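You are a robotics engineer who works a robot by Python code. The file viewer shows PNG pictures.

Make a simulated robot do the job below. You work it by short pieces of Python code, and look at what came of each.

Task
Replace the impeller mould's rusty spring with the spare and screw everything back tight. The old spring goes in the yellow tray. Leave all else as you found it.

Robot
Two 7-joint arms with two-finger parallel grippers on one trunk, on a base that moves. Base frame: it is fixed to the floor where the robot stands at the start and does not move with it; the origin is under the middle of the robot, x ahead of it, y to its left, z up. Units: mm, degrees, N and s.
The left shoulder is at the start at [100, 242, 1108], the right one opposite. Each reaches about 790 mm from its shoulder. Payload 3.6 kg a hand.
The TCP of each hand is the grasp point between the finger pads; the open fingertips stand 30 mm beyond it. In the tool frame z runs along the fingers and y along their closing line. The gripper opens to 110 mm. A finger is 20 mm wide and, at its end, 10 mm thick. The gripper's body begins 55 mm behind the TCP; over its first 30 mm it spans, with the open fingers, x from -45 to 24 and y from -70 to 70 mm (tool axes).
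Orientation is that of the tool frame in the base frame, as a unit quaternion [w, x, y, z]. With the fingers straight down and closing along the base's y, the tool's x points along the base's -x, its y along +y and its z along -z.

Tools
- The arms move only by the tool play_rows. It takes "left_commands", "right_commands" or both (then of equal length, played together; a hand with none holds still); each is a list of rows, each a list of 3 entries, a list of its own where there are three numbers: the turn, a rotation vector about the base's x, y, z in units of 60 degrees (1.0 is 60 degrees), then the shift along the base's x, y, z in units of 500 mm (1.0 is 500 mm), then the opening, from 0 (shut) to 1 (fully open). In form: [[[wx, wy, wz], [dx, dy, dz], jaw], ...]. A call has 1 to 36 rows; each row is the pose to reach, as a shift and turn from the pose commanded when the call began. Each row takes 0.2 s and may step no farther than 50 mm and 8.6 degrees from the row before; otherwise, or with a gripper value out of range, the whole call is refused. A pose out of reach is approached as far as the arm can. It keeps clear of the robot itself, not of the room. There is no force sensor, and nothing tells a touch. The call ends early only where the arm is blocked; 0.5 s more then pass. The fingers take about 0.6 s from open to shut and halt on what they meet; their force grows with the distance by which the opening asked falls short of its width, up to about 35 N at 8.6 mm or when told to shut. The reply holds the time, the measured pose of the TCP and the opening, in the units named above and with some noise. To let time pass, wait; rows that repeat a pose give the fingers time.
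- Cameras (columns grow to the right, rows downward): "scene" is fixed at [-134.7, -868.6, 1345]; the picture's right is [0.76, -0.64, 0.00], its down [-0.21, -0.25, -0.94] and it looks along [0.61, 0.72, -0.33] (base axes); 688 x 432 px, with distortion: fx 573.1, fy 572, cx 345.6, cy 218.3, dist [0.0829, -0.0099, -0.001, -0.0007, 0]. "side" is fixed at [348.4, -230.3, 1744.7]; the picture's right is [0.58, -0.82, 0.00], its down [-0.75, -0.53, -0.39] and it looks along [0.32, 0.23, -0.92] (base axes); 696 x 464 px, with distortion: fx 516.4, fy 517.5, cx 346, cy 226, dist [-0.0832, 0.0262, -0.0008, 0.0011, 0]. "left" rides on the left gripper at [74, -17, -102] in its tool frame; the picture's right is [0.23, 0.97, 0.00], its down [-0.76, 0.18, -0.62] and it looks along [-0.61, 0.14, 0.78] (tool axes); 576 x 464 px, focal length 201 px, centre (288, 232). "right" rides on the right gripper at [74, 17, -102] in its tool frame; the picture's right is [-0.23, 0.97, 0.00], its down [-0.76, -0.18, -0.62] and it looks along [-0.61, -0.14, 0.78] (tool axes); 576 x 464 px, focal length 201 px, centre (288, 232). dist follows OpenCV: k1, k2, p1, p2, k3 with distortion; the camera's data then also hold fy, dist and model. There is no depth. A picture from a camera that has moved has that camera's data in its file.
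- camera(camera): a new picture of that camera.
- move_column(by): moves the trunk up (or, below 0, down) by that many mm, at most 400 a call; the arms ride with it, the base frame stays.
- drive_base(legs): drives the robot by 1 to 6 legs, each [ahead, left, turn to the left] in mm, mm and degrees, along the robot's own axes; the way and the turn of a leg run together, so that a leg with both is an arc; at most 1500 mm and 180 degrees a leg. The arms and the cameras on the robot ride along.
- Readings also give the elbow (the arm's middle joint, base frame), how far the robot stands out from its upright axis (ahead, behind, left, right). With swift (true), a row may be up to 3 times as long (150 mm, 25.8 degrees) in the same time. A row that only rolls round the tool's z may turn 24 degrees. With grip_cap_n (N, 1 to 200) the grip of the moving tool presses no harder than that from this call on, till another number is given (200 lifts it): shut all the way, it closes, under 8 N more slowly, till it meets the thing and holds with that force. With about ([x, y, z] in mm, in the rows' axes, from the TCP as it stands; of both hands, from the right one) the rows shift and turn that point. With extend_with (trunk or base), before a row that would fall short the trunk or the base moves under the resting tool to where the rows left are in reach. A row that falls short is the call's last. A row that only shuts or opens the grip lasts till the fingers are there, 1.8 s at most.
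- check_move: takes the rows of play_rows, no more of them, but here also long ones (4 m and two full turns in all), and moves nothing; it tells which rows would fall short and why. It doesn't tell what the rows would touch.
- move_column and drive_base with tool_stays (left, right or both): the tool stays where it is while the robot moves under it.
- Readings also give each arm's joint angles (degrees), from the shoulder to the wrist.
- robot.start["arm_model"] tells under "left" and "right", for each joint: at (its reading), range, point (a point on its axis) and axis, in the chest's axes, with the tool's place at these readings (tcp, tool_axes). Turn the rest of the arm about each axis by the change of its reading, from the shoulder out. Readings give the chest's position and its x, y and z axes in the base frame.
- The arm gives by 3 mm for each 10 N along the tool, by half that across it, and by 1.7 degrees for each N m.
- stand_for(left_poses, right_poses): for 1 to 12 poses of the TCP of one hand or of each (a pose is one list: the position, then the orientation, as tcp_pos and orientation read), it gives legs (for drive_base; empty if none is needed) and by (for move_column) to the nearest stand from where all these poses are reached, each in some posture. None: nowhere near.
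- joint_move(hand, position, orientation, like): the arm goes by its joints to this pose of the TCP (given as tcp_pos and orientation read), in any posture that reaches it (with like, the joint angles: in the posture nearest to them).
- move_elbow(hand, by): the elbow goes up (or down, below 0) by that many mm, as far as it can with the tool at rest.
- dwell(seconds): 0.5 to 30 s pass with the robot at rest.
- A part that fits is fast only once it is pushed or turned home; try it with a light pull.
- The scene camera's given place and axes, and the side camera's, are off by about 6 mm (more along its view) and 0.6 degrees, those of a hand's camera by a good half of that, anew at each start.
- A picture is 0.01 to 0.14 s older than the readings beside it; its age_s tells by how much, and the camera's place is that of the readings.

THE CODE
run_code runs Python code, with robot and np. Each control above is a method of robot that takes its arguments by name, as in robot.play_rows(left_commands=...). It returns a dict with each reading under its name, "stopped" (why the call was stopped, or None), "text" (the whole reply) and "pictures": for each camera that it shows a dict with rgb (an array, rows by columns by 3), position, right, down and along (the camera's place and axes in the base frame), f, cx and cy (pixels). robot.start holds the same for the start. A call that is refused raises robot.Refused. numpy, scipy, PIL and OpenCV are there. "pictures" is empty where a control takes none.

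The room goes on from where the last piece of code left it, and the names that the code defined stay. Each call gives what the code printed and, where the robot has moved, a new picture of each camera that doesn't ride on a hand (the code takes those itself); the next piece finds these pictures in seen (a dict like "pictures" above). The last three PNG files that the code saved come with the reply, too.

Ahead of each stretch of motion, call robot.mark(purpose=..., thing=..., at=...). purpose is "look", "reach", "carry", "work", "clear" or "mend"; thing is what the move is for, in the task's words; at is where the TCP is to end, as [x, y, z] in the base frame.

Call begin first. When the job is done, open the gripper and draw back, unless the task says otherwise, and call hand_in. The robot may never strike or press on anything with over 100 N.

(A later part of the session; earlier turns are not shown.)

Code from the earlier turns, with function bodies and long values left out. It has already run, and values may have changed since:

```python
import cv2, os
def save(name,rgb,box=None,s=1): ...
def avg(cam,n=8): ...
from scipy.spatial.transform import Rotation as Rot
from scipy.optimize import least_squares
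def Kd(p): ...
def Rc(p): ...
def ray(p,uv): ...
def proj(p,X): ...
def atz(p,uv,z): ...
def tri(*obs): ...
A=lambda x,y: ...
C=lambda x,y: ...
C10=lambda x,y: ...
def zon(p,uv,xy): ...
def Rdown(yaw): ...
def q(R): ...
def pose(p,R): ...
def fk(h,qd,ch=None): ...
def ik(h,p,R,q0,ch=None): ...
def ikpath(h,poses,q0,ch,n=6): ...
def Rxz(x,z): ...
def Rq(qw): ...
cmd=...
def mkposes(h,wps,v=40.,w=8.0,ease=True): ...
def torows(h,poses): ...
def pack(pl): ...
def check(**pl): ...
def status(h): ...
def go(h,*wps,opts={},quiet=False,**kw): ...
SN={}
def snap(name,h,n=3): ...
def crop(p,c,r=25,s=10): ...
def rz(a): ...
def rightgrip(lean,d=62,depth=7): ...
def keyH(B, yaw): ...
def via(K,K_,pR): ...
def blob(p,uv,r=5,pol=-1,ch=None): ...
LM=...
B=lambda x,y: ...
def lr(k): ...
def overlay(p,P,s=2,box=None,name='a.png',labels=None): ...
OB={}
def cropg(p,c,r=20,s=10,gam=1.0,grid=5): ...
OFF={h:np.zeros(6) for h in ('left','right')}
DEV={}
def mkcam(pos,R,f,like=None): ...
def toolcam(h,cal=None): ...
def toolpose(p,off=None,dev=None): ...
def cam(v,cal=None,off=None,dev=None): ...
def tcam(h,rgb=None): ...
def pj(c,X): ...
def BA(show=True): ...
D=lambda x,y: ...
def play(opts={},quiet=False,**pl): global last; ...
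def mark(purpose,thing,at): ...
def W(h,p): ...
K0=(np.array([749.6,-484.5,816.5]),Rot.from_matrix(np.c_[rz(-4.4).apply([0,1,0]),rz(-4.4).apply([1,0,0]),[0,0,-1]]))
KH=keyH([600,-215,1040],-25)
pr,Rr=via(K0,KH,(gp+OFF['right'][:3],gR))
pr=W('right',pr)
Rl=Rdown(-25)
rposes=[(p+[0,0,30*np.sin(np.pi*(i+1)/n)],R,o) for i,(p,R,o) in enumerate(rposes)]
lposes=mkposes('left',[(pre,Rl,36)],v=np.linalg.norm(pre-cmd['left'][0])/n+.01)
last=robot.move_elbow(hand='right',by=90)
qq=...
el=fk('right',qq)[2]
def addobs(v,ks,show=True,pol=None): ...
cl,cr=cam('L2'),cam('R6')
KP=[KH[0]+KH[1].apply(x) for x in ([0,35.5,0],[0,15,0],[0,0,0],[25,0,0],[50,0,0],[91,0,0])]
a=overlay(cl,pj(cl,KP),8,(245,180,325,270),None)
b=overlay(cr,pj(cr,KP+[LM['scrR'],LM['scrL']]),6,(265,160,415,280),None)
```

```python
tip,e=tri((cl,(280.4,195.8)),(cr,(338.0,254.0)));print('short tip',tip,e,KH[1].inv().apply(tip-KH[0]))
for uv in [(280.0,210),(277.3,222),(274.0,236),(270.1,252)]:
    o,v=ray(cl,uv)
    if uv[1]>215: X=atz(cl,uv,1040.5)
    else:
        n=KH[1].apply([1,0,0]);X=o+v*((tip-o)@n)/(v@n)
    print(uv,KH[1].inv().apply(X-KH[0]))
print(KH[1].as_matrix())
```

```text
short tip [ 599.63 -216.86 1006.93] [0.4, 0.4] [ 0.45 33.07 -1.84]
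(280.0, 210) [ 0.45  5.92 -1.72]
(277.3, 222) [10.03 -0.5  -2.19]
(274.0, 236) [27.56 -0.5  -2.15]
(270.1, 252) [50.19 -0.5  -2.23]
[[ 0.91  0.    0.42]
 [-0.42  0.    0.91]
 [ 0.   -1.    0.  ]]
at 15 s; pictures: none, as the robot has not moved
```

```python
KH=(KH[0]+KH[1].apply([0.4,0,-2.0])+[0,0,0.3],KH[1])
pl_=KH[0]-Rl.apply([5,0,16])-OFF['left'][:3]-DEV['L2'][:3]
mark('reach','hex key',pl_)
go('left',(pl_+Rl.apply([8,0,-8]),Rl,26,20),(pl_,Rl,24,8))
p=snap('L3','left',3);cl=cam('L3');snap('R7','right',3);cr=cam('R7')
KP=[KH[0]+KH[1].apply(x) for x in ([0,33.3,0],[0,15,0],[0,0,0],[25,0,0],[50,0,0],[91,0,0])]
a=overlay(cl,pj(cl,KP),6,(235,160,345,280),None);b=overlay(cr,pj(cr,KP),4,(200,130,380,310),None)
save('a.png',np.hstack([a,b]))
```

```text
left cmd [ 604.7 -218.4 1054.5] err [-0.9 -1.2  1.3] ang [0.1 0.3 0.2] w 23.8 q [128, 0, -94, 82, 150, -109, 91] elb [534, 62, 1236]
at 18 s; pictures: scene, side, a.png
```

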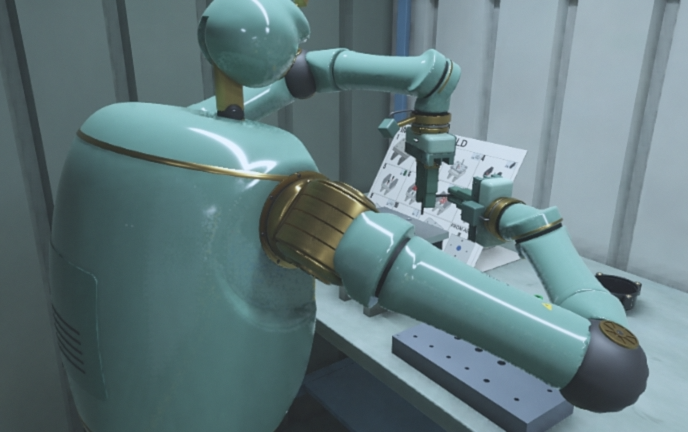

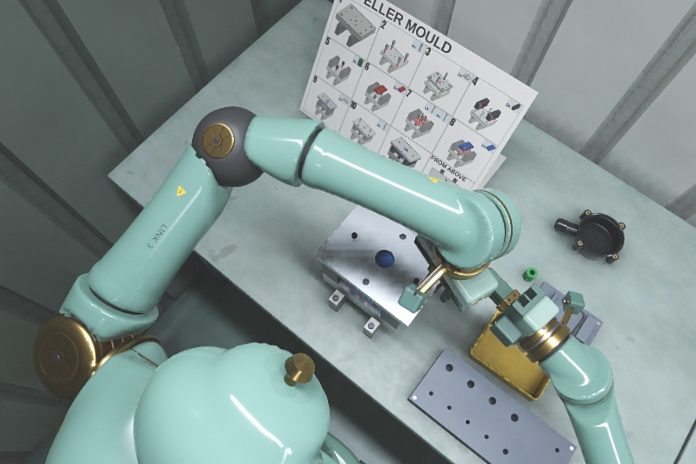

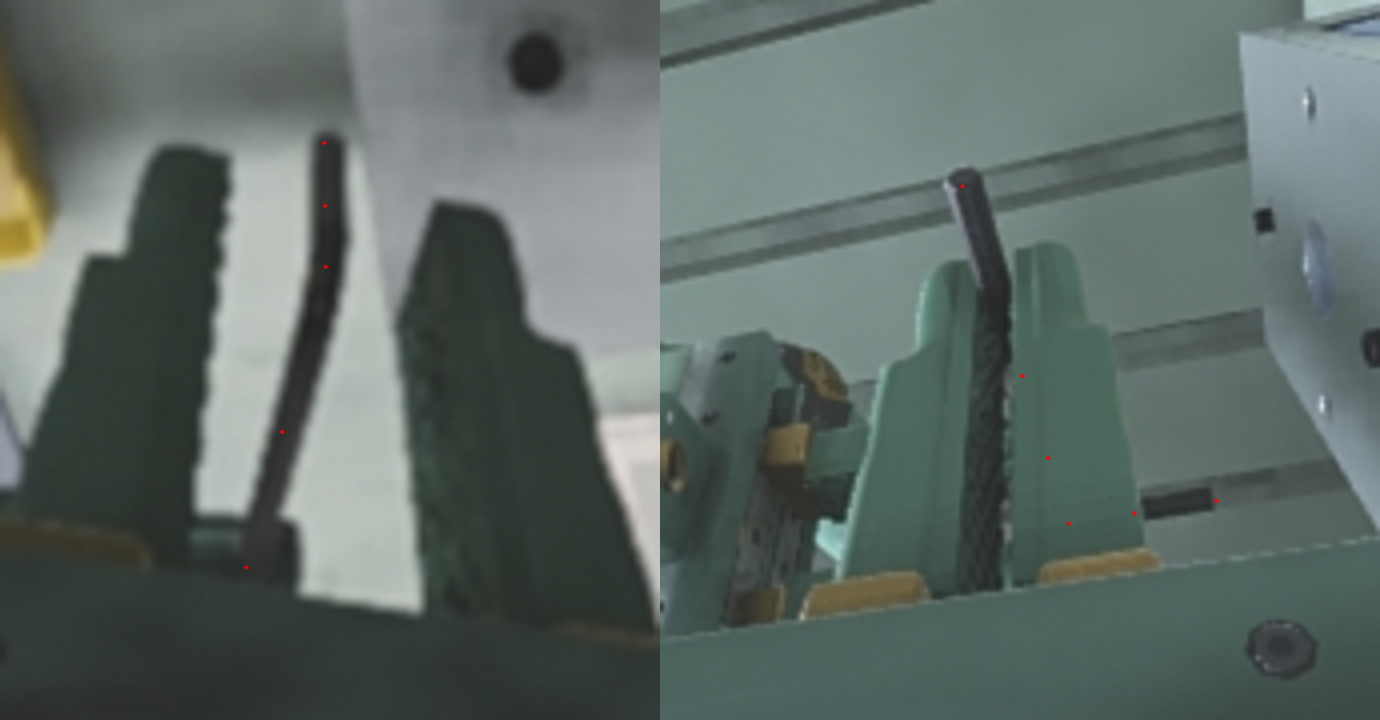

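```python
go('left',(None,None,0))
snap('L4','left',3)
HANDOVER=dict(left=list(cmd['left']),right=list(cmd['right']))
wait_r=np.array([570,-430,1030.])
mark('clear','hex key',wait_r)
go('right',(None,None,30))
p1=pr-Rr.apply([0,0,60])
rp=mkposes('right',[(p1,Rr,30,30),(wait_r,Rdown(-4),30)])
print(check(right=rp))
play(right=rp)
p=snap('L5','left',4);cl=cam('L5')
a=overlay(cam('L4'),[],8,(255,160,335,250),None);b=overlay(cl,pj(cl,KP),8,(255,160,335,250),None)
save('a.png',np.hstack([a,b]));print(status('left'))
```

```text
left cmd [ 604.7 -218.4 1054.5] err [-1.3 -0.2  2. ] ang [0.1 0.3 0.2] w 4.4 q [128, 0, -94, 82, 150, -109, 91] elb [535, 64, 1238]
right cmd [ 650.2 -263.4 1039.5] err [-0.9  1.3 -0.2] ang [ 0.2  0.1 -0. ] w 30.6 q [61, 59, -52, 118, -44, 30, 13] elb [393, -648, 1003]
right hand would fall short: row 10, 11, 12, 13, 14, 15, 16, 17, 18, 19, 20, 21, 22, 23, 24 (row 10: joint 4 at its end (1 is at the shoulder); short by 7.0 mm and 9.0 degrees; another posture of the arm reaches the last pose; with extend_with the robot looks for a place from which the rows are in reach)
NOTE None ['right hand out of reach, approached as far as the arm can: row 10 (row 10: joint 4 at its end (1 is at the shoulder); short by 7.0 mm and 9.0 degrees)']
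right cmd [ 570. -430. 1030.] err [45.9 75.3  6.8] ang [-13.4 -82.9  84. ] w 30.6 q [20, 57, 2, 144, -132, 56, 122] elb [302, -650, 940]
left cmd [ 604.7 -218.4 1054.5] err [-1.  -0.5  1.8] ang [0.1 0.3 0.2] w 4.4 q [128, 0, -94, 82, 150, -109, 91] elb [538, 60, 1239]
at 22 s; pictures: scene, side, a.png
```

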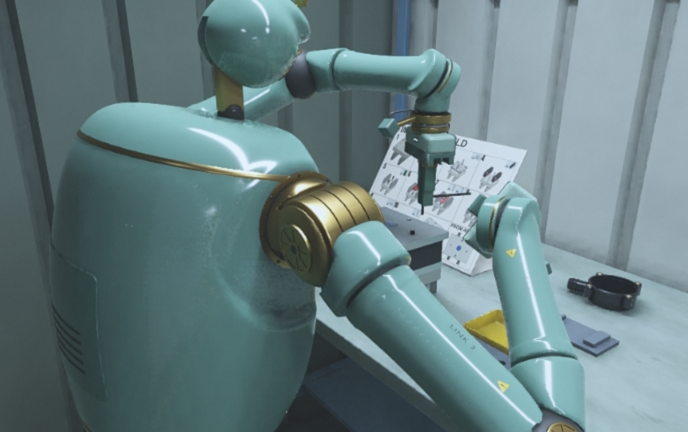

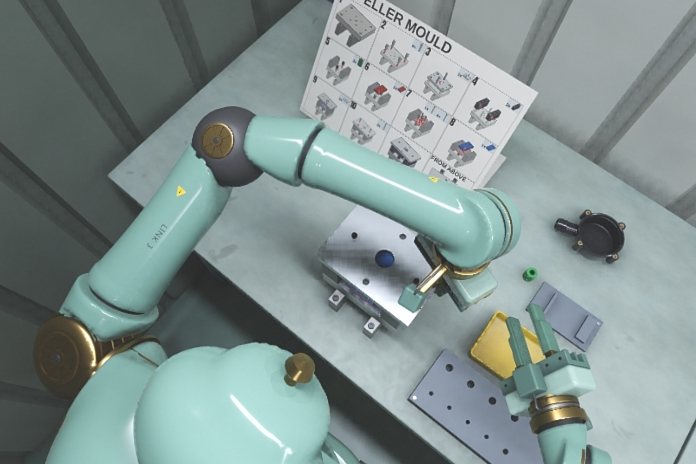

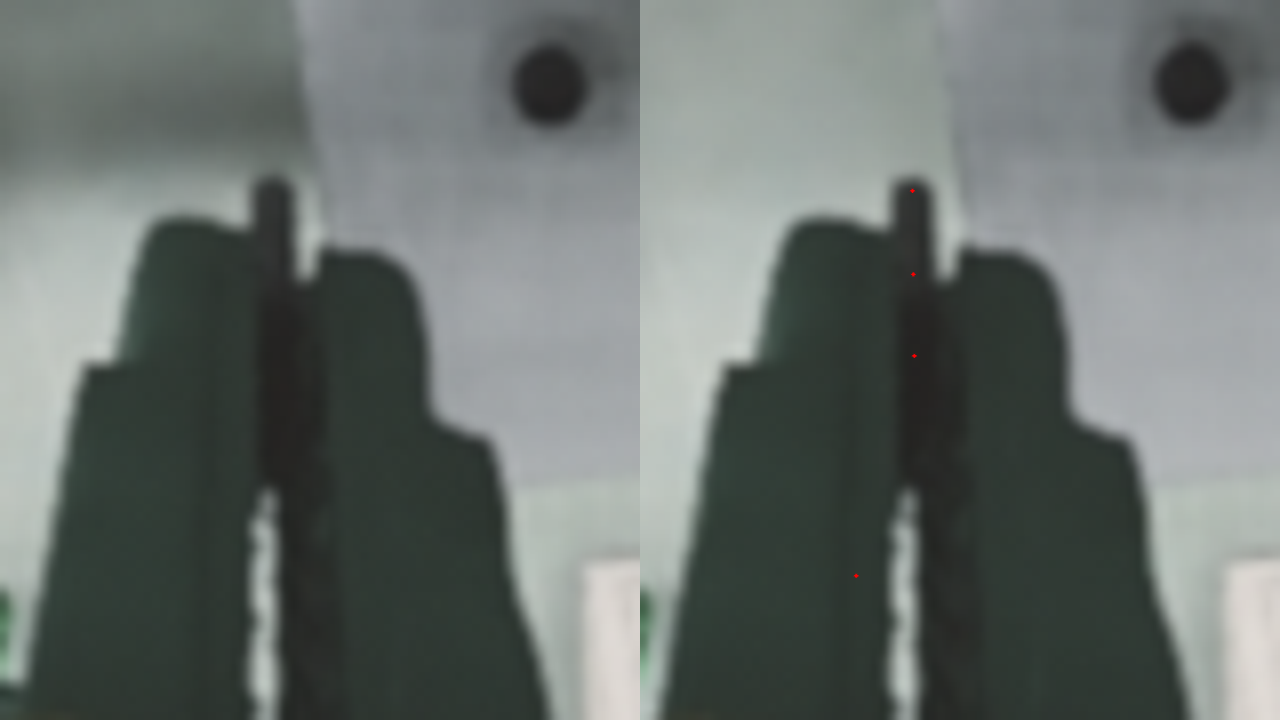

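```python
def resync(h):
    cmd[h]=[np.array(last[h+'_tcp_pos'])-OFF[h][:3],Rot.from_rotvec(-np.radians(OFF[h][3:]))*Rq(last[h+'_orientation']),cmd[h][2]]
resync('right')
_play=play
def play(opts={},quiet=False,force=False,**pl):
    pl=pack(pl);n=len(next(iter(pl.values())))
    for i in range(0,n,36):
        part={h:v[i:i+36] for h,v in pl.items()}
        if not force:
            t=check(**part)
            if 'every row is in reach' not in t: raise RuntimeError('check: '+t)
        r=_play(opts,True,**part)
        if 'out of reach' in r['text']:
            for h in pl: resync(h)
            raise RuntimeError('fell short')
    if not quiet:
        for h in pl: print(status(h))
    return r
p=snap('R8','right',4);p['cmd']=None
print(cmd['right'][1].as_matrix())
save('r.png',p['rgb'],None,2)
```

```text
[[ 0.43 -0.53  0.73]
 [-0.72  0.29  0.63]
 [-0.55 -0.79 -0.26]]
at 22 s; pictures: r.png
```

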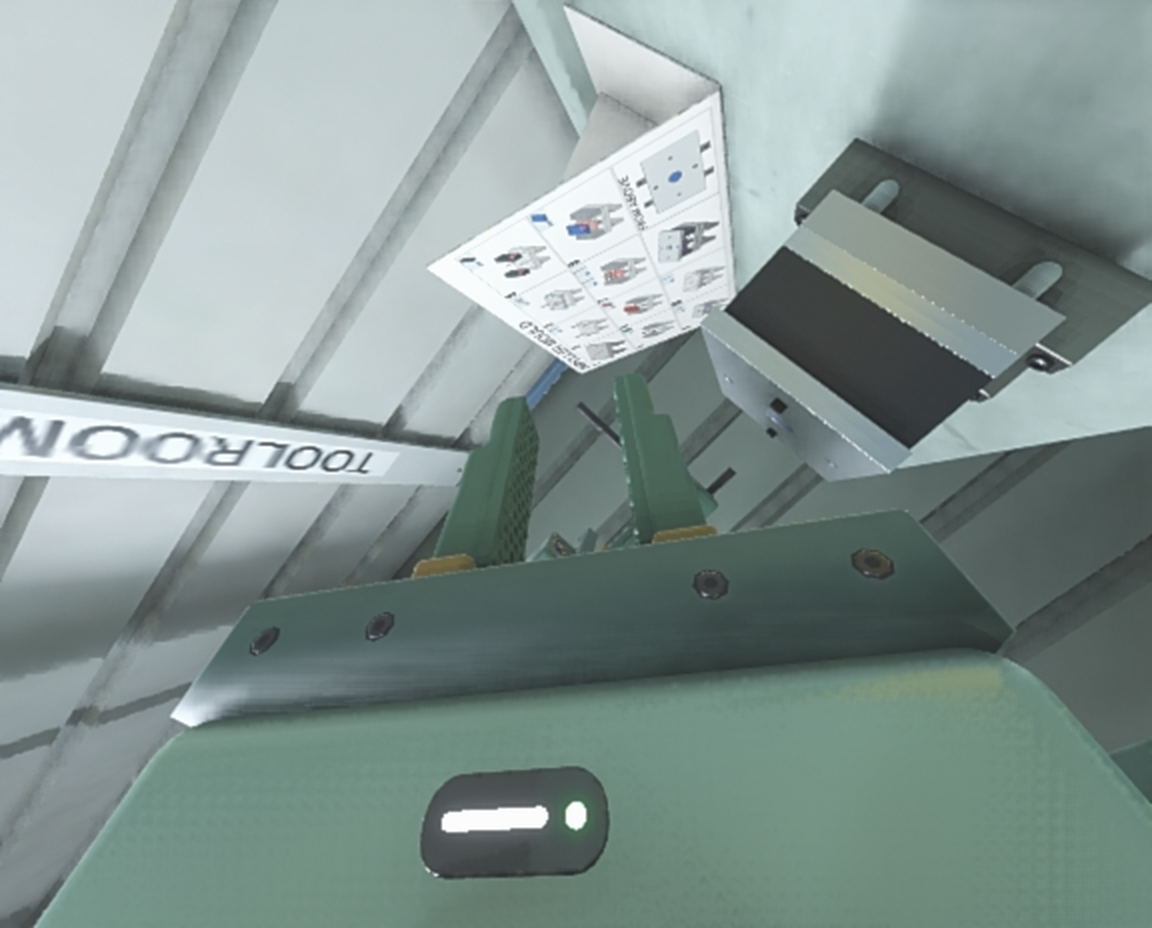

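```python
addobs('L5',['big1','big2','big3','big4','s1','s2','s3','s4','m','dot1','scrL','scrR'])
addobs('R8',['scrR','scrL'])
BA()
print({k:LM[k] for k in('scrL','scrR')},DEV['L5'],DEV['R8'])
cl,cr=cam('L5'),cam('R8')
big=avg('left',24)
def stretch(im,lo,hi): return np.clip((im.astype(float)-lo)/(hi-lo)*255,0,255).astype(np.uint8)
u=pj(cl,LM['scrR'])[0]
a=np.hstack([stretch(cropg(big,u,10,20),20,80),cropg(big,(289,187),10,20,grid=2),cropg(cr,(361,240),10,20,grid=2)])
b=np.hstack([cropg(cr,(388,208),14,14,grid=2)[:392,:392],cropg(cr,(296,208),14,14,grid=2)])
b=np.pad(b,((0,0),(0,1200-b.shape[1]),(0,0)))
save('a.png',np.vstack([a,b]))
```

```text
L5 {'big1': [0.4, 1.1], 'big2': [0.8, 0.9], 'big3': [0.9, 0.9], 'big4': [1.0, 0.9], 's1': [0.8, 1.5], 's2': [1.1, 1.5], 's3': [1.3, 1.3], 's4': [1.4, 1.2], 'm': [1.6, 1.3], 'dot1': [0.9, 2.0], 'scrL': [-1.3, 0.6], 'scrR': [0.8, -0.2]}
R8 {'scrR': [1.0, 0.7], 'scrL': [1.0, 0.7]}
{'C0': 0.07, 'L0': 0.05, 'L1': 0.08, 'L2': 0.06, 'L5': 0.13, 'R0': 0.06, 'R1': 0.09, 'R2': 0.06, 'R3': 0.05, 'R6': 0.23, 'R8': 0.1, 'S0': 0.07, 'fing': 0.8}
bad []
left [ 0.83  0.05 -4.45  0.03  0.36  0.49 -0.03] [-0.53 -0.73  1.6   0.01  0.08  0.05]
right [-0.74  0.88  5.93  0.22  0.07 -0.36 -0.  ] [ 0.06  0.63  0.64  0.11  0.05 -0.01]
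S0 [-0.6   3.07  1.29 -0.35 -0.19 -0.12  0.  ] 
C0 [-4.25 -3.26 -1.23 -0.33 -0.24 -0.19  0.  ] 
{'scrL': array([621.54, -57.49, 958.19]), 'scrR': array([ 613.71, -182.44,  958.22])} [-0.23 -0.15  0.54  0.04  0.22  0.01] [ 0.69 -0.08 -0.03  0.   -0.01 -0.07]
at 22 s; pictures: a.png
```

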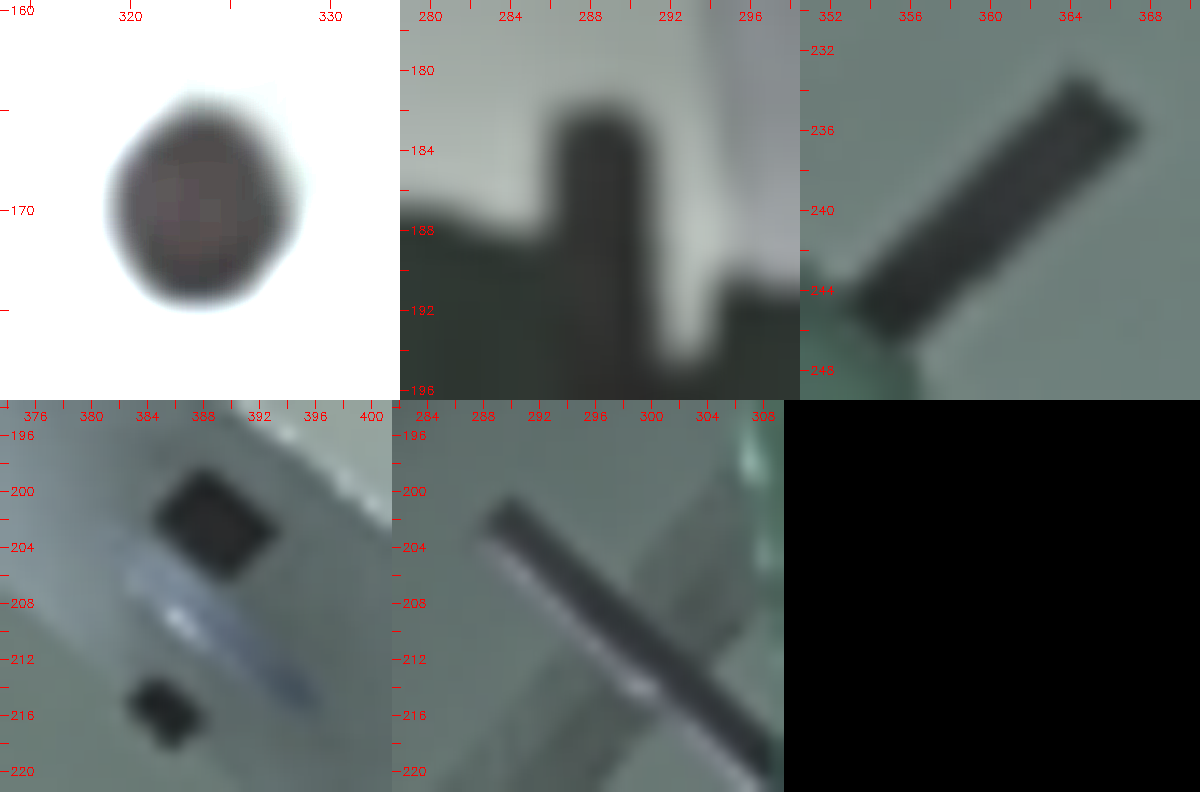

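```python
from scipy.spatial import ConvexHull
from scipy.special import erf
def prism(c0,c1,r,n=24,xdir=None):
    c0=np.array(c0,float);c1=np.array(c1,float);a=(c1-c0)/np.linalg.norm(c1-c0)
    e=np.array([1,0,0.]) if xdir is None else np.array(xdir,float); e=e-a*(e@a);e/=np.linalg.norm(e);f=np.cross(a,e)
    t=np.arange(n)*2*np.pi/n; ring=r*(np.outer(np.cos(t),e)+np.outer(np.sin(t),f))
    return np.vstack([c0+ring,c1+ring])
def sdist(c,pts3,G):
    uv=pj(c,pts3);H=ConvexHull(uv);return (G@H.equations[:,:2].T+H.equations[:,2]).max(1)
def silfit(items,x0,prior=None,sig=None,show=False,band=2.5):
    """items: (cam, fn(x)->3d pts, maskfn(G)->bool or None, channel weights). fits outline edges with linear fg/bg"""
    x=np.array(x0,float)
    for it in range(3):
        data=[]
        for c,fn,mk,ch in items:
            uv=pj(c,fn(x));lo=np.maximum(uv.min(0).astype(int)-5,0);hi=np.minimum(uv.max(0).astype(int)+6,[c['rgb'].shape[1],c['rgb'].shape[0]])
            ys,xs=np.mgrid[lo[1]:hi[1],lo[0]:hi[0]];G=np.c_[xs.ravel(),ys.ravel()].astype(float)
            d=sdist(c,fn(x),G);m=np.abs(d)<band+(1 if it==0 else 0)
            if mk: m&=mk(G)
            G=G[m];g=c['rgb'][G[:,1].astype(int),G[:,0].astype(int)].astype(float)@np.array(ch or [1/3]*3);data.append((G,g))
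        def f(x):
            res=[]
            for (c,fn,mk,ch),(G,g) in zip(items,data):
                s=sig or (0.8 if c.get('hand')=='left' else 0.55)
                a=.5-.5*erf(sdist(c,fn(x),G)/s/1.414);Gc=G-G.mean(0)
                M=np.c_[a,1-a,(1-a)*Gc[:,0],(1-a)*Gc[:,1]];co=np.linalg.lstsq(M,g,rcond=None)[0]
                res.append((M@co-g)/max(abs(co[0]-co[1]),15)*10)
            if prior: res.append(np.array(prior(x),float))
            return np.concatenate(res)
        s=least_squares(f,x,diff_step=None,x_scale=1.0,loss='soft_l1');x=s.x
    if show: print('rms',np.sqrt(np.mean(s.fun**2)).round(2))
    return x
def outline(c,ptsl,cen,r=15,s=14,gam=1):
    im=cropg(c,cen,r,s,gam);x0,y0=int(round(cen[0]))-r,int(round(cen[1]))-r
    for P3 in ptsl:
        uv=pj(c,P3);uv=uv[ConvexHull(uv).vertices]
        cv2.polylines(im,[np.round(((uv+.5-[x0,y0])*s-.5)*8).astype(np.int32)],True,(255,255,0),1,cv2.LINE_AA,3)
    return im
head=lambda x:prism(x[:3],x[:3]-[0,0,x[4]],x[3])
for k,vs in (('scrR',['L2','L5','R6','R8','R1']),('scrL',['L2','L5','R8','L1'])):
    x=silfit([(cam(v),head,None,None) for v in vs],np.r_[LM[k]+[0,0,3],5,6],show=True);print(k,x)
    globals()['H_'+k]=x
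P5,R5=toolpose(SN['L5'],dev=DEV['L5'])
def keyshort(x,P_=None,R_=None):
    P_=P5 if P_ is None else P_;R_=R5 if R_ is None else R_
    return P_+R_.apply(prism(x[:3],x[:3]+[x[3]*25,0,-25],2.887,6))
xk=silfit([(cl,keyshort,lambda G:G[:,1]<186.5,None),(cr,keyshort,lambda G:G[:,0]>356,None)],[5,0,49.3,0],prior=lambda x:[x[3]/.03],show=True);print('key',xk)
save('a.png',np.hstack([outline(cl,[keyshort(xk)],(289,187)),outline(cr,[keyshort(xk)],(361,240)),outline(cr,[head(H_scrR),head(H_scrL)],(388,208))]))
```

```text
rms 0.74
scrR [ 613.91 -182.73  961.04    4.52    5.28]
rms 0.61
scrL [621.7  -57.47 960.67   4.41   5.17]
rms 1.01
key [ 3.96  0.15 49.97 -0.02]
at 22 s; pictures: a.png
```

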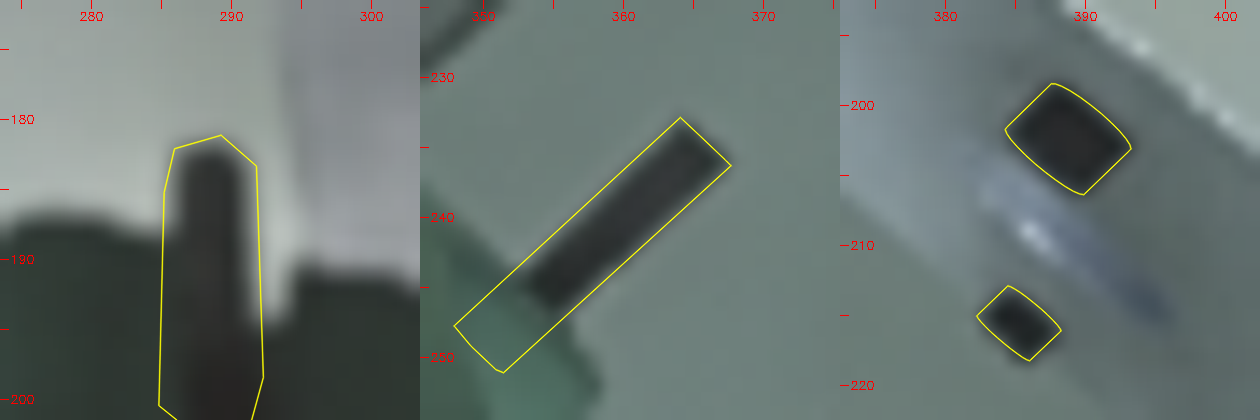

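```python
def lin(c):
    d=dict(c);d['rgb']=255*(c['rgb']/255.)**2.2*3;return d
for k,vs in (('scrR',['L2','L5']),('scrR',['R6','R8','R1']),('scrR',['L2','L5','R6','R8','R1']),('scrL',['L2','L5','R8','L1'])):
    x=silfit([(lin(cam(v)),head,None,None) for v in vs],np.r_[LM[k]+[0,0,3],5,6],show=True);print(k,vs,x)
    globals()['H_'+k]=x
def keyshort(x,P_=None,R_=None):
    P_=P5 if P_ is None else P_;R_=R5 if R_ is None else R_
    return P_+R_.apply(prism(x[:3],x[:3]+[x[3]*25,0,-25],x[4] if len(x)>4 else 2.887,6))
for fl in (lin,lambda c:c):
    xk=silfit([(fl(cl),keyshort,lambda G:G[:,1]<186.5,None),(fl(cr),keyshort,lambda G:G[:,0]>356,None)],[5,0,49.3,0,2.6],prior=lambda x:[x[3]/.03],show=True);print('key',xk)
# long arm on rest, right camera close-up
c3=cam('R3')
lg=lambda x:prism(K0[0]+K0[1].apply([30,x[0],0]),K0[0]+K0[1].apply([91,x[1],0]),x[2],6,K0[1].apply([0,1,0]))
print(silfit([(lin(c3),lg,lambda G:(G[:,1]>196)&(G[:,1]<222),None)],[0,0,2.6]))
save('a.png',np.hstack([outline(cl,[keyshort(xk)],(289,187)),cropg(c3,(278,180),15,14,.7),cropg(cam('R6'),(277,178),15,14,.7)]))
```

```text
rms 0.54
scrR ['L2', 'L5'] [ 614.6  -182.67  958.96    5.      3.71]
rms 1.04
scrR ['R6', 'R8', 'R1'] [ 613.89 -182.68  961.17    4.74    5.51]
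rms 0.91
scrR ['L2', 'L5', 'R6', 'R8', 'R1'] [ 613.91 -182.75  961.15    4.76    5.45]
rms 0.66
scrL ['L2', 'L5', 'R8', 'L1'] [621.69 -57.47 960.86   4.69   5.55]
rms 0.47
key [ 4.08  0.12 50.12 -0.01  2.63]
rms 0.4
key [ 4.07  0.15 49.98 -0.01  2.44]
code28:26: RuntimeWarning: Mean of empty slice.
  a=.5-.5*erf(sdist(c,fn(x),G)/s/1.414);Gc=G-G.mean(0)
numpy/_core/_methods.py:136: RuntimeWarning: invalid value encountered in divide
  ret = um.true_divide(
[234.83 238.42 243.9 ]
at 22 s; pictures: a.png
```

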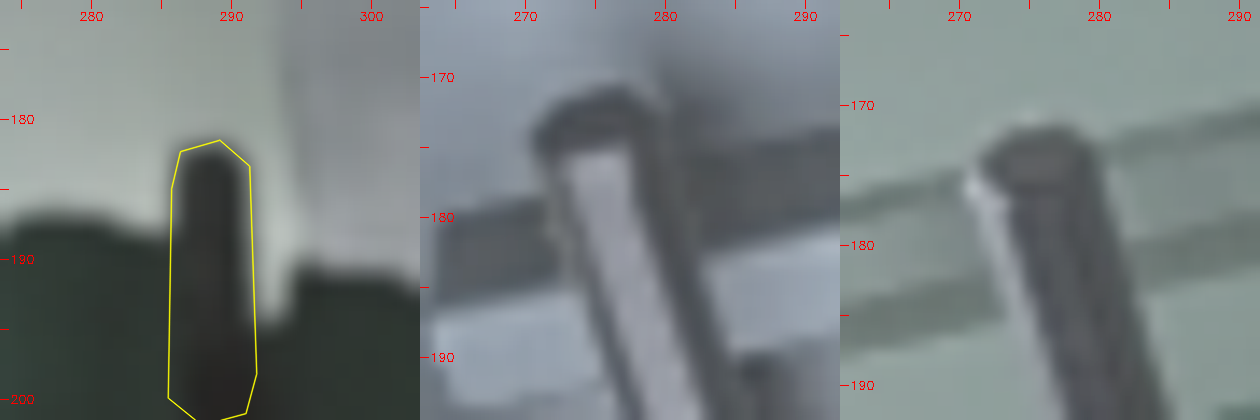

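```python
KT=np.array([4.1,0.1,50.2])
def keypose(S,yaw,dz=0.):
    R=Rdown(yaw); Rt=Rot.from_rotvec(np.radians(OFF['left'][3:]))*R
    return np.array(S,float)+[0,0,dz]-Rt.apply(KT)-OFF['left'][:3],R,0
SR=np.array([613.9,-182.7,961.3]); SL=np.array([621.7,-57.5,961.3])
mark('carry','hex key to right screw',keypose(SR,-240,6)[0])
def sweep(S,y0,y1,dz0,dz1,step=8.,S1=None):
    n=max(1,int(np.ceil(abs(y1-y0)/step-1e-6)));S=np.array(S,float);S1=S if S1 is None else np.array(S1,float)
    return [keypose(S+(S1-S)*i/n,y0+(y1-y0)*i/n,dz0+(dz1-dz0)*i/n) for i in range(1,n+1)]
S_now=P5+R5.apply(KT)
SW={'swift':True}
play(SW,left=sweep([S_now[0],S_now[1],961.3],-25,-100,S_now[2]-961.3,20,15,SR)); snap('L6','left',4);snap('R9','right',3)['cmd']=None
play(SW,left=sweep(SR,-100,-170,20,12,15)); snap('L7','left',4)
play(SW,left=sweep(SR,-170,-240,12,8,15)); snap('L8','left',4);snap('R10','right',3)['cmd']=None
save('a.png',np.hstack([SN[v]['rgb'][:300,60:516] for v in ('L6','L7','L8')]))
save('b.png',np.hstack([outline(cam(v),[head(np.r_[SR,5,6])],(289,185),20,10) for v in ('L6','L7','L8')]))
```

```text
left cmd [ 613.7 -186.  1029.9] err [-0.3 -0.6  1.1] ang [ 0.2 -0.1  0. ] w 4.4 q [109, 4, -78, 88, 143, -130, 32] elb [558, 90, 1152]
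left cmd [ 610.4 -182.6 1021.9] err [ 0.1 -0.3  1. ] ang [ 0.1  0.  -0.1] w 4.4 q [104, 4, -72, 90, 144, -139, -30] elb [562, 84, 1124]
left cmd [ 612.5 -178.4 1017.9] err [-2.  -0.2  1.7] ang [ 0.2  0.  -0. ] w 4.4 q [103, 5, -71, 91, 144, -139, -100] elb [563, 90, 1119]
at 26 s; pictures: scene, side, a.png, b.png
```

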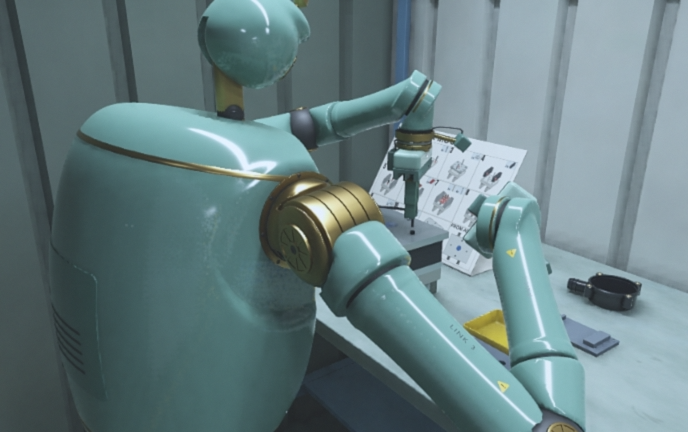

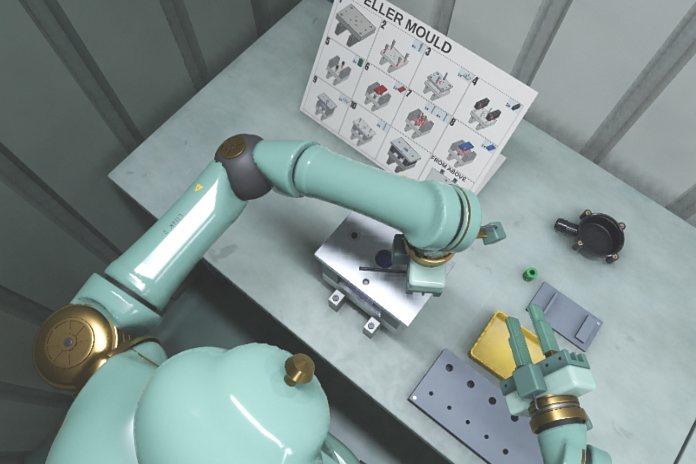

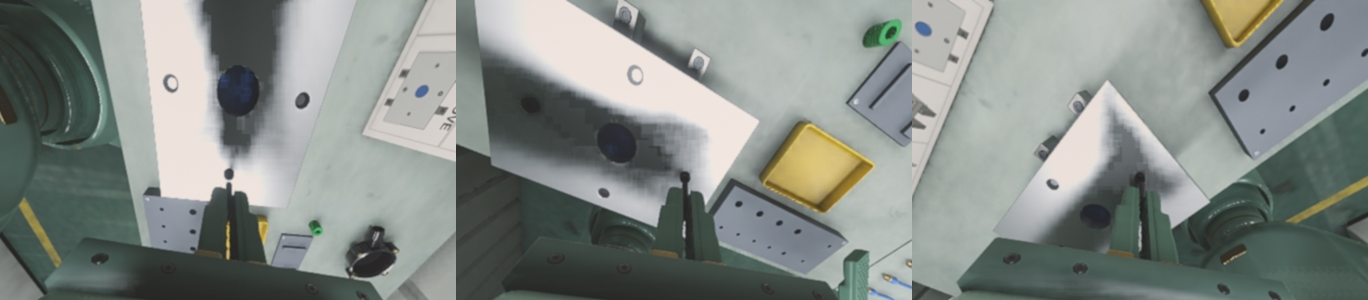

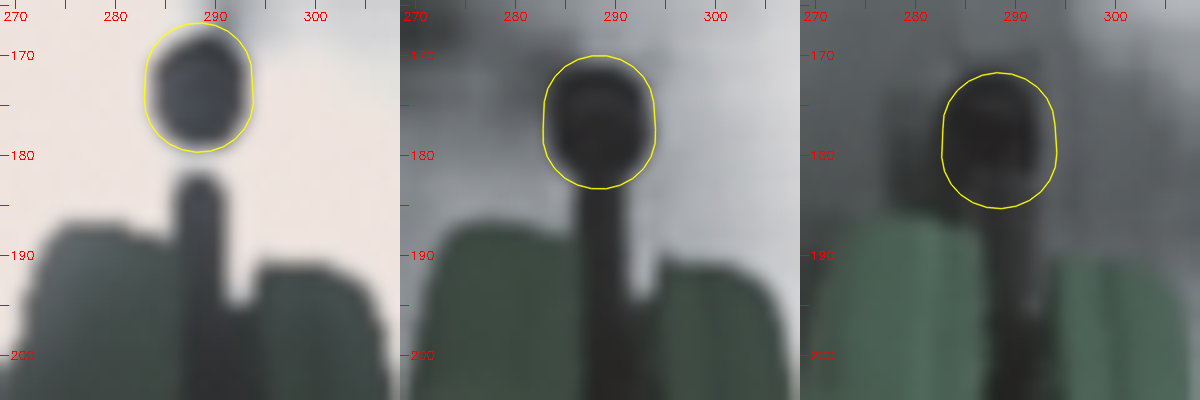

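```python
addobs('L6',['big1','big2','s1','s2','dot3']);OB['L6','scrR']=blob(SN['L6'],(288.4,173.5),7.5)
addobs('L7',['big1','big2','big3','big4','s1','s2','s3','s4','m','scr','scr2','dot3'])
addobs('L8',['big1','big2','s1','s2','s3','dot1'])
for v in('R9','R10'): addobs(v,['scrR','scrL'])
OB.pop(('R9','scrR'),None);OB.pop(('R10','scrR'),None);OB.pop(('R9','scrL'),None);OB.pop(('R10','scrL'),None)
BA()
print({k:LM[k] for k in('scrL','scrR')},[DEV[v] for v in ('L6','L7','L8')])
cl,cr=cam('L5'),cam('R8');P5,R5=toolpose(SN['L5'],dev=DEV['L5'])
xk=silfit([(lin(cl),keyshort,lambda G:G[:,1]<186.5,None),(lin(cr),keyshort,lambda G:G[:,0]>356,None)],[5,0,49.3,0,2.6],prior=lambda x:[x[3]/.03],show=True);print('key',xk)
x=silfit([(lin(cam(v)),head,None,None) for v in ['L2','L5','L6','R6','R8']],np.r_[SR,5,6],show=True);print(x)
def watch(v): 
    c=cam('R8');c=dict(c);c['rgb']=SN[v]['rgb'];return c
P8,R8_=toolpose(SN['L8'],dev=DEV['L8']);print('tip now',P8+R8_.apply(xk[:3]))
ks=lambda x:prism(x[:3],x[:3]+[0,0,25],2.6,12)
save('a.png',np.hstack([outline(watch('R8'),[head(x)],(384,206),16,18),outline(watch('R10'),[head(x),keyshort(xk,P8,R8_)],(384,206),16,18)]))
```

```text
L6 {'big1': [-0.1, 0.6], 'big2': [-0.2, 0.5], 's1': [-0.2, 0.8], 's2': [-0.2, 0.6], 'dot3': [-0.6, 0.2]}
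L7 {'big1': [0.2, 0.2], 'big2': [0.2, 0.2], 'big3': [0.2, 0.2], 'big4': [0.2, 0.1], 's1': [0.3, 0.3], 's2': [0.3, 0.2], 's3': [0.2, 0.2], 's4': [0.3, 0.1], 'm': [0.3, 0.1], 'scr': [0.5, -0.0], 'scr2': [0.3, -0.1], 'dot3': [0.2, 0.3]}
L8 {'big1': [-0.8, -0.1], 'big2': [-0.8, 0.1], 's1': [-0.8, -0.0], 's2': [-0.9, 0.0], 's3': [-1.0, 0.2], 'dot1': [-0.9, -0.5]}
R9 {'scrR': [-0.6, 0.4], 'scrL': [0.1, -0.1]}
R10 {'scrR': [-0.7, 0.5]}
{'C0': 0.07, 'L0': 0.05, 'L1': 0.07, 'L2': 0.06, 'L5': 0.13, 'L6': 0.11, 'L7': 0.07, 'L8': 0.1, 'R0': 0.06, 'R1': 0.09, 'R2': 0.06, 'R3': 0.04, 'R6': 0.23, 'R8': 0.09, 'S0': 0.07, 'fing': 0.84}
bad []
left [ 0.93 -0.31 -4.78 -0.04  0.38  0.44 -0.06] [-0.67 -0.62  1.47  0.06  0.03  0.01]
right [-0.74  0.8   5.93  0.2   0.08 -0.37  0.01] [ 0.12  0.72  0.57  0.11  0.05 -0.01]
S0 [-0.29  3.25  1.6  -0.35 -0.17 -0.11 -0.  ] 
C0 [-4.35 -3.17 -1.13 -0.34 -0.24 -0.19  0.  ] 
{'scrL': array([621.66, -57.03, 958.03]), 'scrR': array([ 613.9 , -182.23,  958.05])} [array([-0.16,  0.14, -0.14,  0.12, -0.1 ,  0.01]), array([ 0.15,  0.21, -0.23,  0.05,  0.01, -0.09]), array([-0.44, -0.24,  0.23, -0.01,  0.04,  0.03])]
rms 0.46
key [ 4.03  0.06 50.06 -0.01  2.64]
rms 1.22
[ 614.06 -182.49  961.09    4.7     5.54]
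tip now [ 613.33 -182.71  969.53]
at 26 s; pictures: a.png
```

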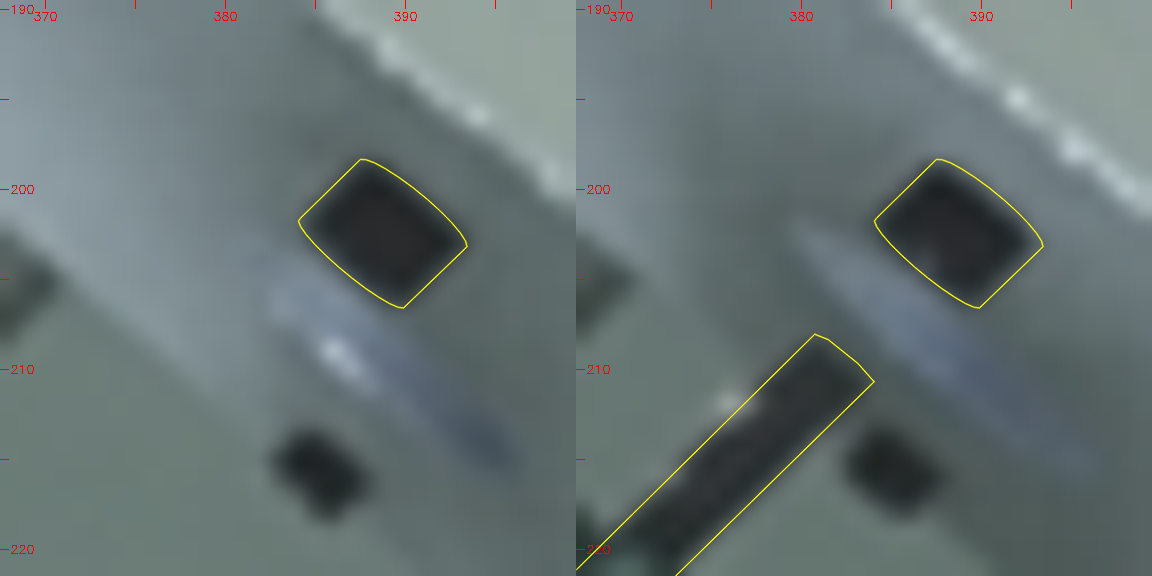

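```python
KT=np.array([4.03,0.06,50.1])
SR=np.array([614.0,-182.35,961.2]); SL=np.array([621.75,-57.1,961.2])
HOLD=['big1','big2','big3','big4','s1','s2','s3','s4','m','scr','scr2','dot1','dot3']
def occl(h,u,w):
    # rough mask of the own gripper in a hand picture
    return u[1]>225 or (u[1]>165 and abs(u[0]-288)<45+w*.7)
def locate(v,ks=None,show=False):
    """hand pose deviation from landmarks in the picture"""
    p=SN[v];h=p['hand'];DEV[v]=np.zeros(6);c=cam(v);o=[]
    for k in ks or HOLD:
        u=pj(c,LM[k])[0];dz=(LM[k]-c['position'])@c['along']
        if dz<30 or not(12<u[0]<564 and 12<u[1]) or occl(h,u,p['w']): continue
        rp=lr(k)*c['f']/dz;pl=1 if k.startswith('dot') else -1
        b=blob(c,u,rp*1.3+3,pl);b=None if b is None else blob(c,b,rp*1.3+2,pl)
        if b is not None and np.linalg.norm(b-u)<4.5: o.append((k,b))
    if len(o)<2: print('few',len(o));return DEV[v]
    X=np.array([LM[k] for k,b in o]);U=np.array([b for k,b in o])
    s=least_squares(lambda d:np.r_[(pj(cam(v,dev=d),X)-U).ravel()/.12,d/np.array([1,1,3,.15,.15,.5])],np.zeros(6),loss='soft_l1')
    DEV[v]=s.x
    if show: print(v,len(o),'dev',s.x,'rms',np.sqrt(np.mean(s.fun[:-6]**2)).round(2))
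    return s.x
def tipnow(v):
    P_,R_=toolpose(SN[v],dev=DEV[v]);return P_+R_.apply(KT)
mark('work','right screw',keypose(SR,-240,-3)[0])
Sx=SR+[0.3,0.15,0]
play(left=[keypose(Sx,-240,dz) for dz in (5,2.5,1,0,-1,-2,-3)])
snap('t','left',4);locate('t',show=True);print(tipnow('t')-SR)
snap('w','right',4)
save('a.png',np.hstack([outline(watch('w'),[head(np.r_[SR,4.8,5.7])],(380,210),20,14),cropg(SN['t'],(289,188),20,14,.6)]))
```

```text
left cmd [ 613.  -178.1 1006.8] err [-1.6 -0.7  2.6] ang [-0.1  0.1 -0. ] w 4.4 q [101, 5, -71, 92, 142, -139, -100] elb [563, 90, 1107]
t 8 dev [-0.31 -0.31  0.09 -0.11  0.03  0.09] rms 0.42
[-0.04 -0.26 -2.91]
at 28 s; pictures: scene, side, a.png
```

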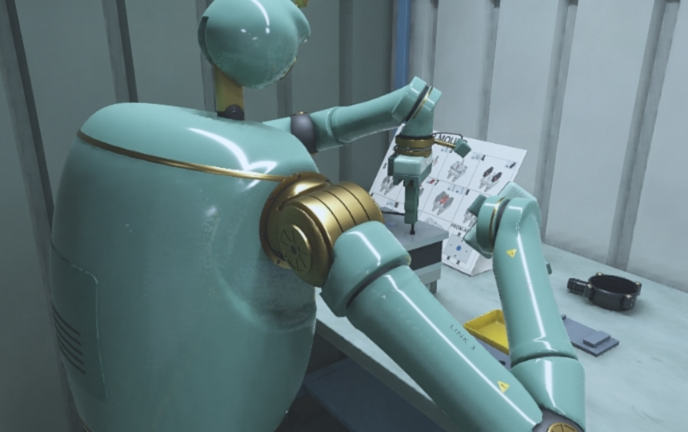

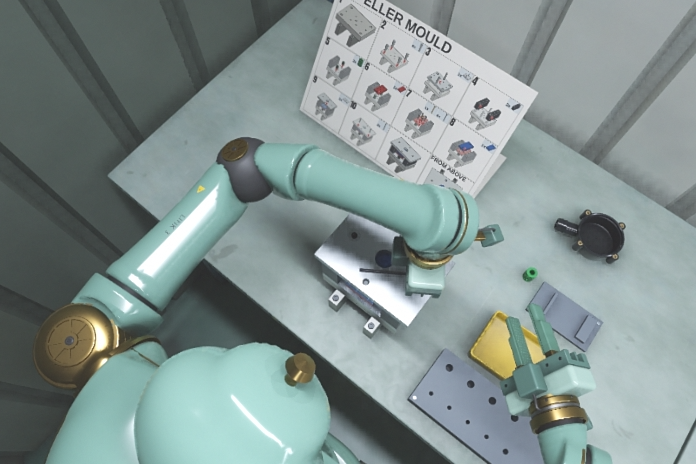

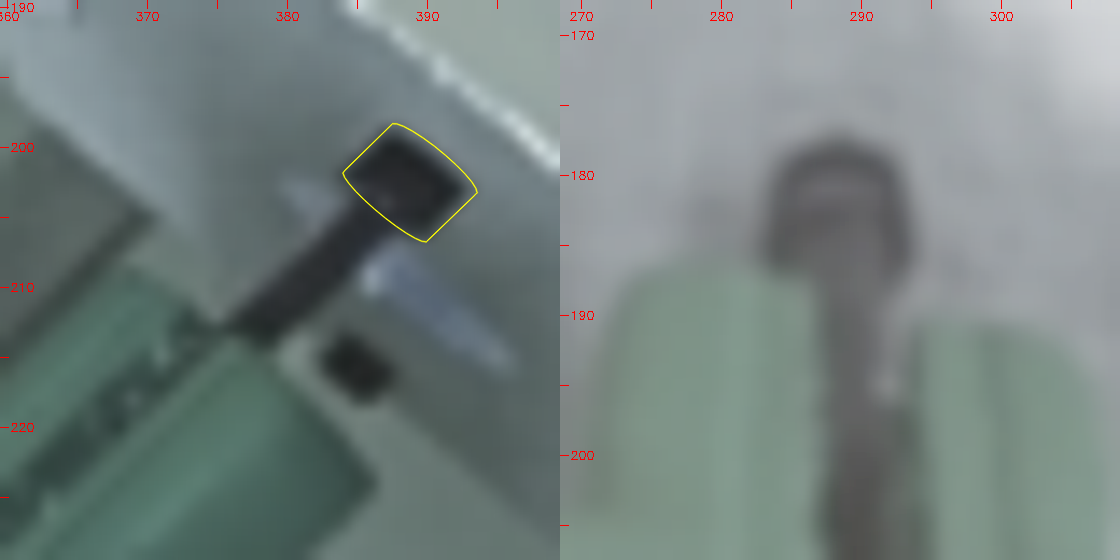

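```python
def obs(S,show=True):
    snap('t','left',3);d=locate('t');e=tipnow('t')-S
    if show: print('   tip',e,'dev',d)
    return e
play(left=[keypose(Sx,-240,dz) for dz in (-4,-4.5)]);obs(SR)
play(left=sweep(Sx,-240,-230,-4.5,-4.5,2.5));obs(SR)
snap('w','right',4)
save('a.png',np.hstack([outline(watch('w'),[head(np.r_[SR,4.8,5.7])],(380,210),20,12),cropg(SN['t'],(289,205),40,6,.6),cropg(SN['L8'],(289,205),40,6,.6)]))
```

```text
left cmd [ 613.  -178.1 1005.3] err [-1.5 -0.9  1.1] ang [-0.1  0.1 -0. ] w 4.4 q [101, 5, -71, 92, 142, -139, -100] elb [566, 91, 1104]
   tip [ 0.04 -0.34 -4.03] dev [-0.27 -0.37  0.47 -0.14 -0.01  0.07]
left cmd [ 612.5 -178.5 1005.3] err [-1.4 -1.3  2.3] ang [-0.3 -0.   0. ] w 4.4 q [103, 6, -73, 92, 141, -135, -93] elb [563, 95, 1113]
   tip [ 0.23 -0.45 -3.64] dev [-0.04 -0.45  0.86 -0.17  0.02 -0.14]
at 29 s; pictures: scene, side, a.png
```

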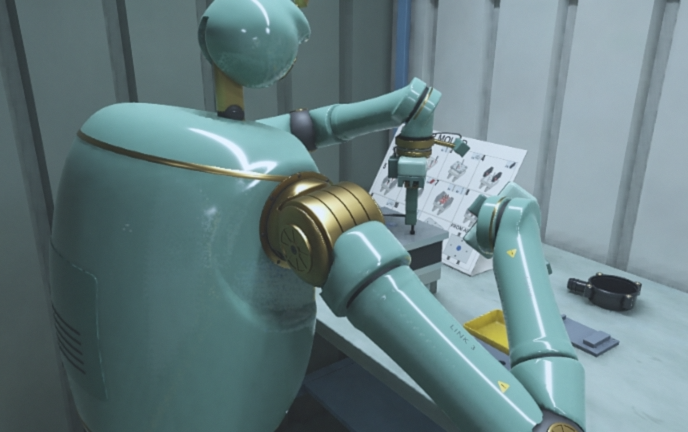

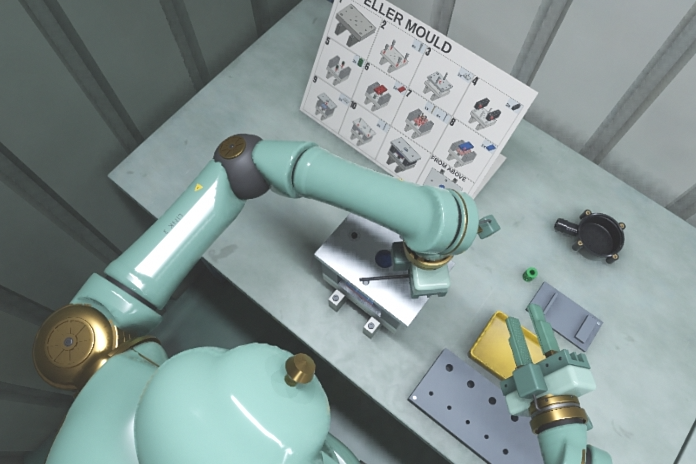

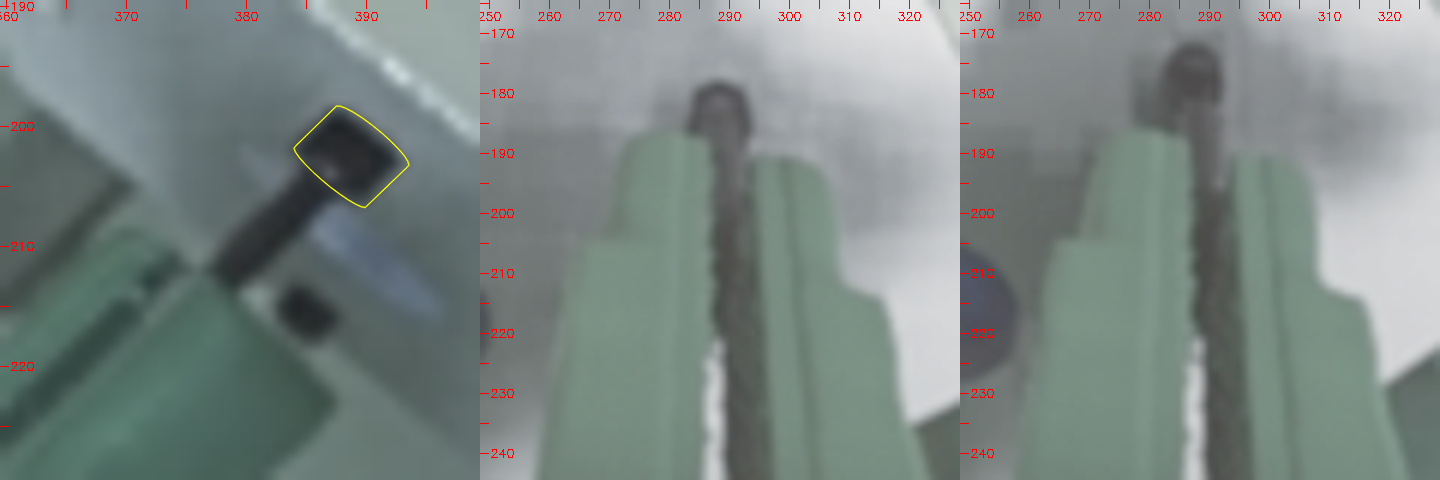

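```python
play(left=sweep(Sx,-230,-218,-4.5,-4.5,3));obs(SR)
if last['left_width']<5.2:
    play(left=sweep(Sx,-218,-204,-4.5,-4.5,3.5));obs(SR)
if last['left_width']<5.2:
    play(left=sweep(Sx,-204,-180,-4.5,-4.4,5));obs(SR)
snap('w','right',4)
save('a.png',np.hstack([outline(watch('w'),[head(np.r_[SR,4.8,5.7])],(380,210),20,12),cropg(SN['t'],(289,205),40,6,.6)]))
```

```text
left cmd [ 611.9 -179.1 1005.3] err [-2.  -1.   2.1] ang [-0.2  0.1 -0.1] w 4.4 q [105, 6, -76, 92, 140, -131, -84] elb [563, 98, 1124]
   tip [ 0.11 -0.38 -3.91] dev [-0.14 -0.27  0.58 -0.27  0.04 -0.39]
left cmd [ 611.3 -179.9 1005.3] err [-1.5 -0.8  1.6] ang [-0.3  0.1  0.2] w 4.4 q [108, 6, -79, 92, 140, -126, -73] elb [565, 99, 1136]
   tip [ 0.37 -0.43 -3.16] dev [ 0.14 -0.39  1.34 -0.22  0.08  0.02]
left cmd [ 611.  -181.6 1005.4] err [-0.5 -0.2  2.2] ang [-0.2  0.1 -0.2] w 4.4 q [112, 7, -84, 91, 140, -119, -54] elb [560, 99, 1160]
   tip [-0.05 -0.5  -3.05] dev [-0.24 -0.52  1.36 -0.14  0.12 -0.21]
at 33 s; pictures: scene, side, a.png
```

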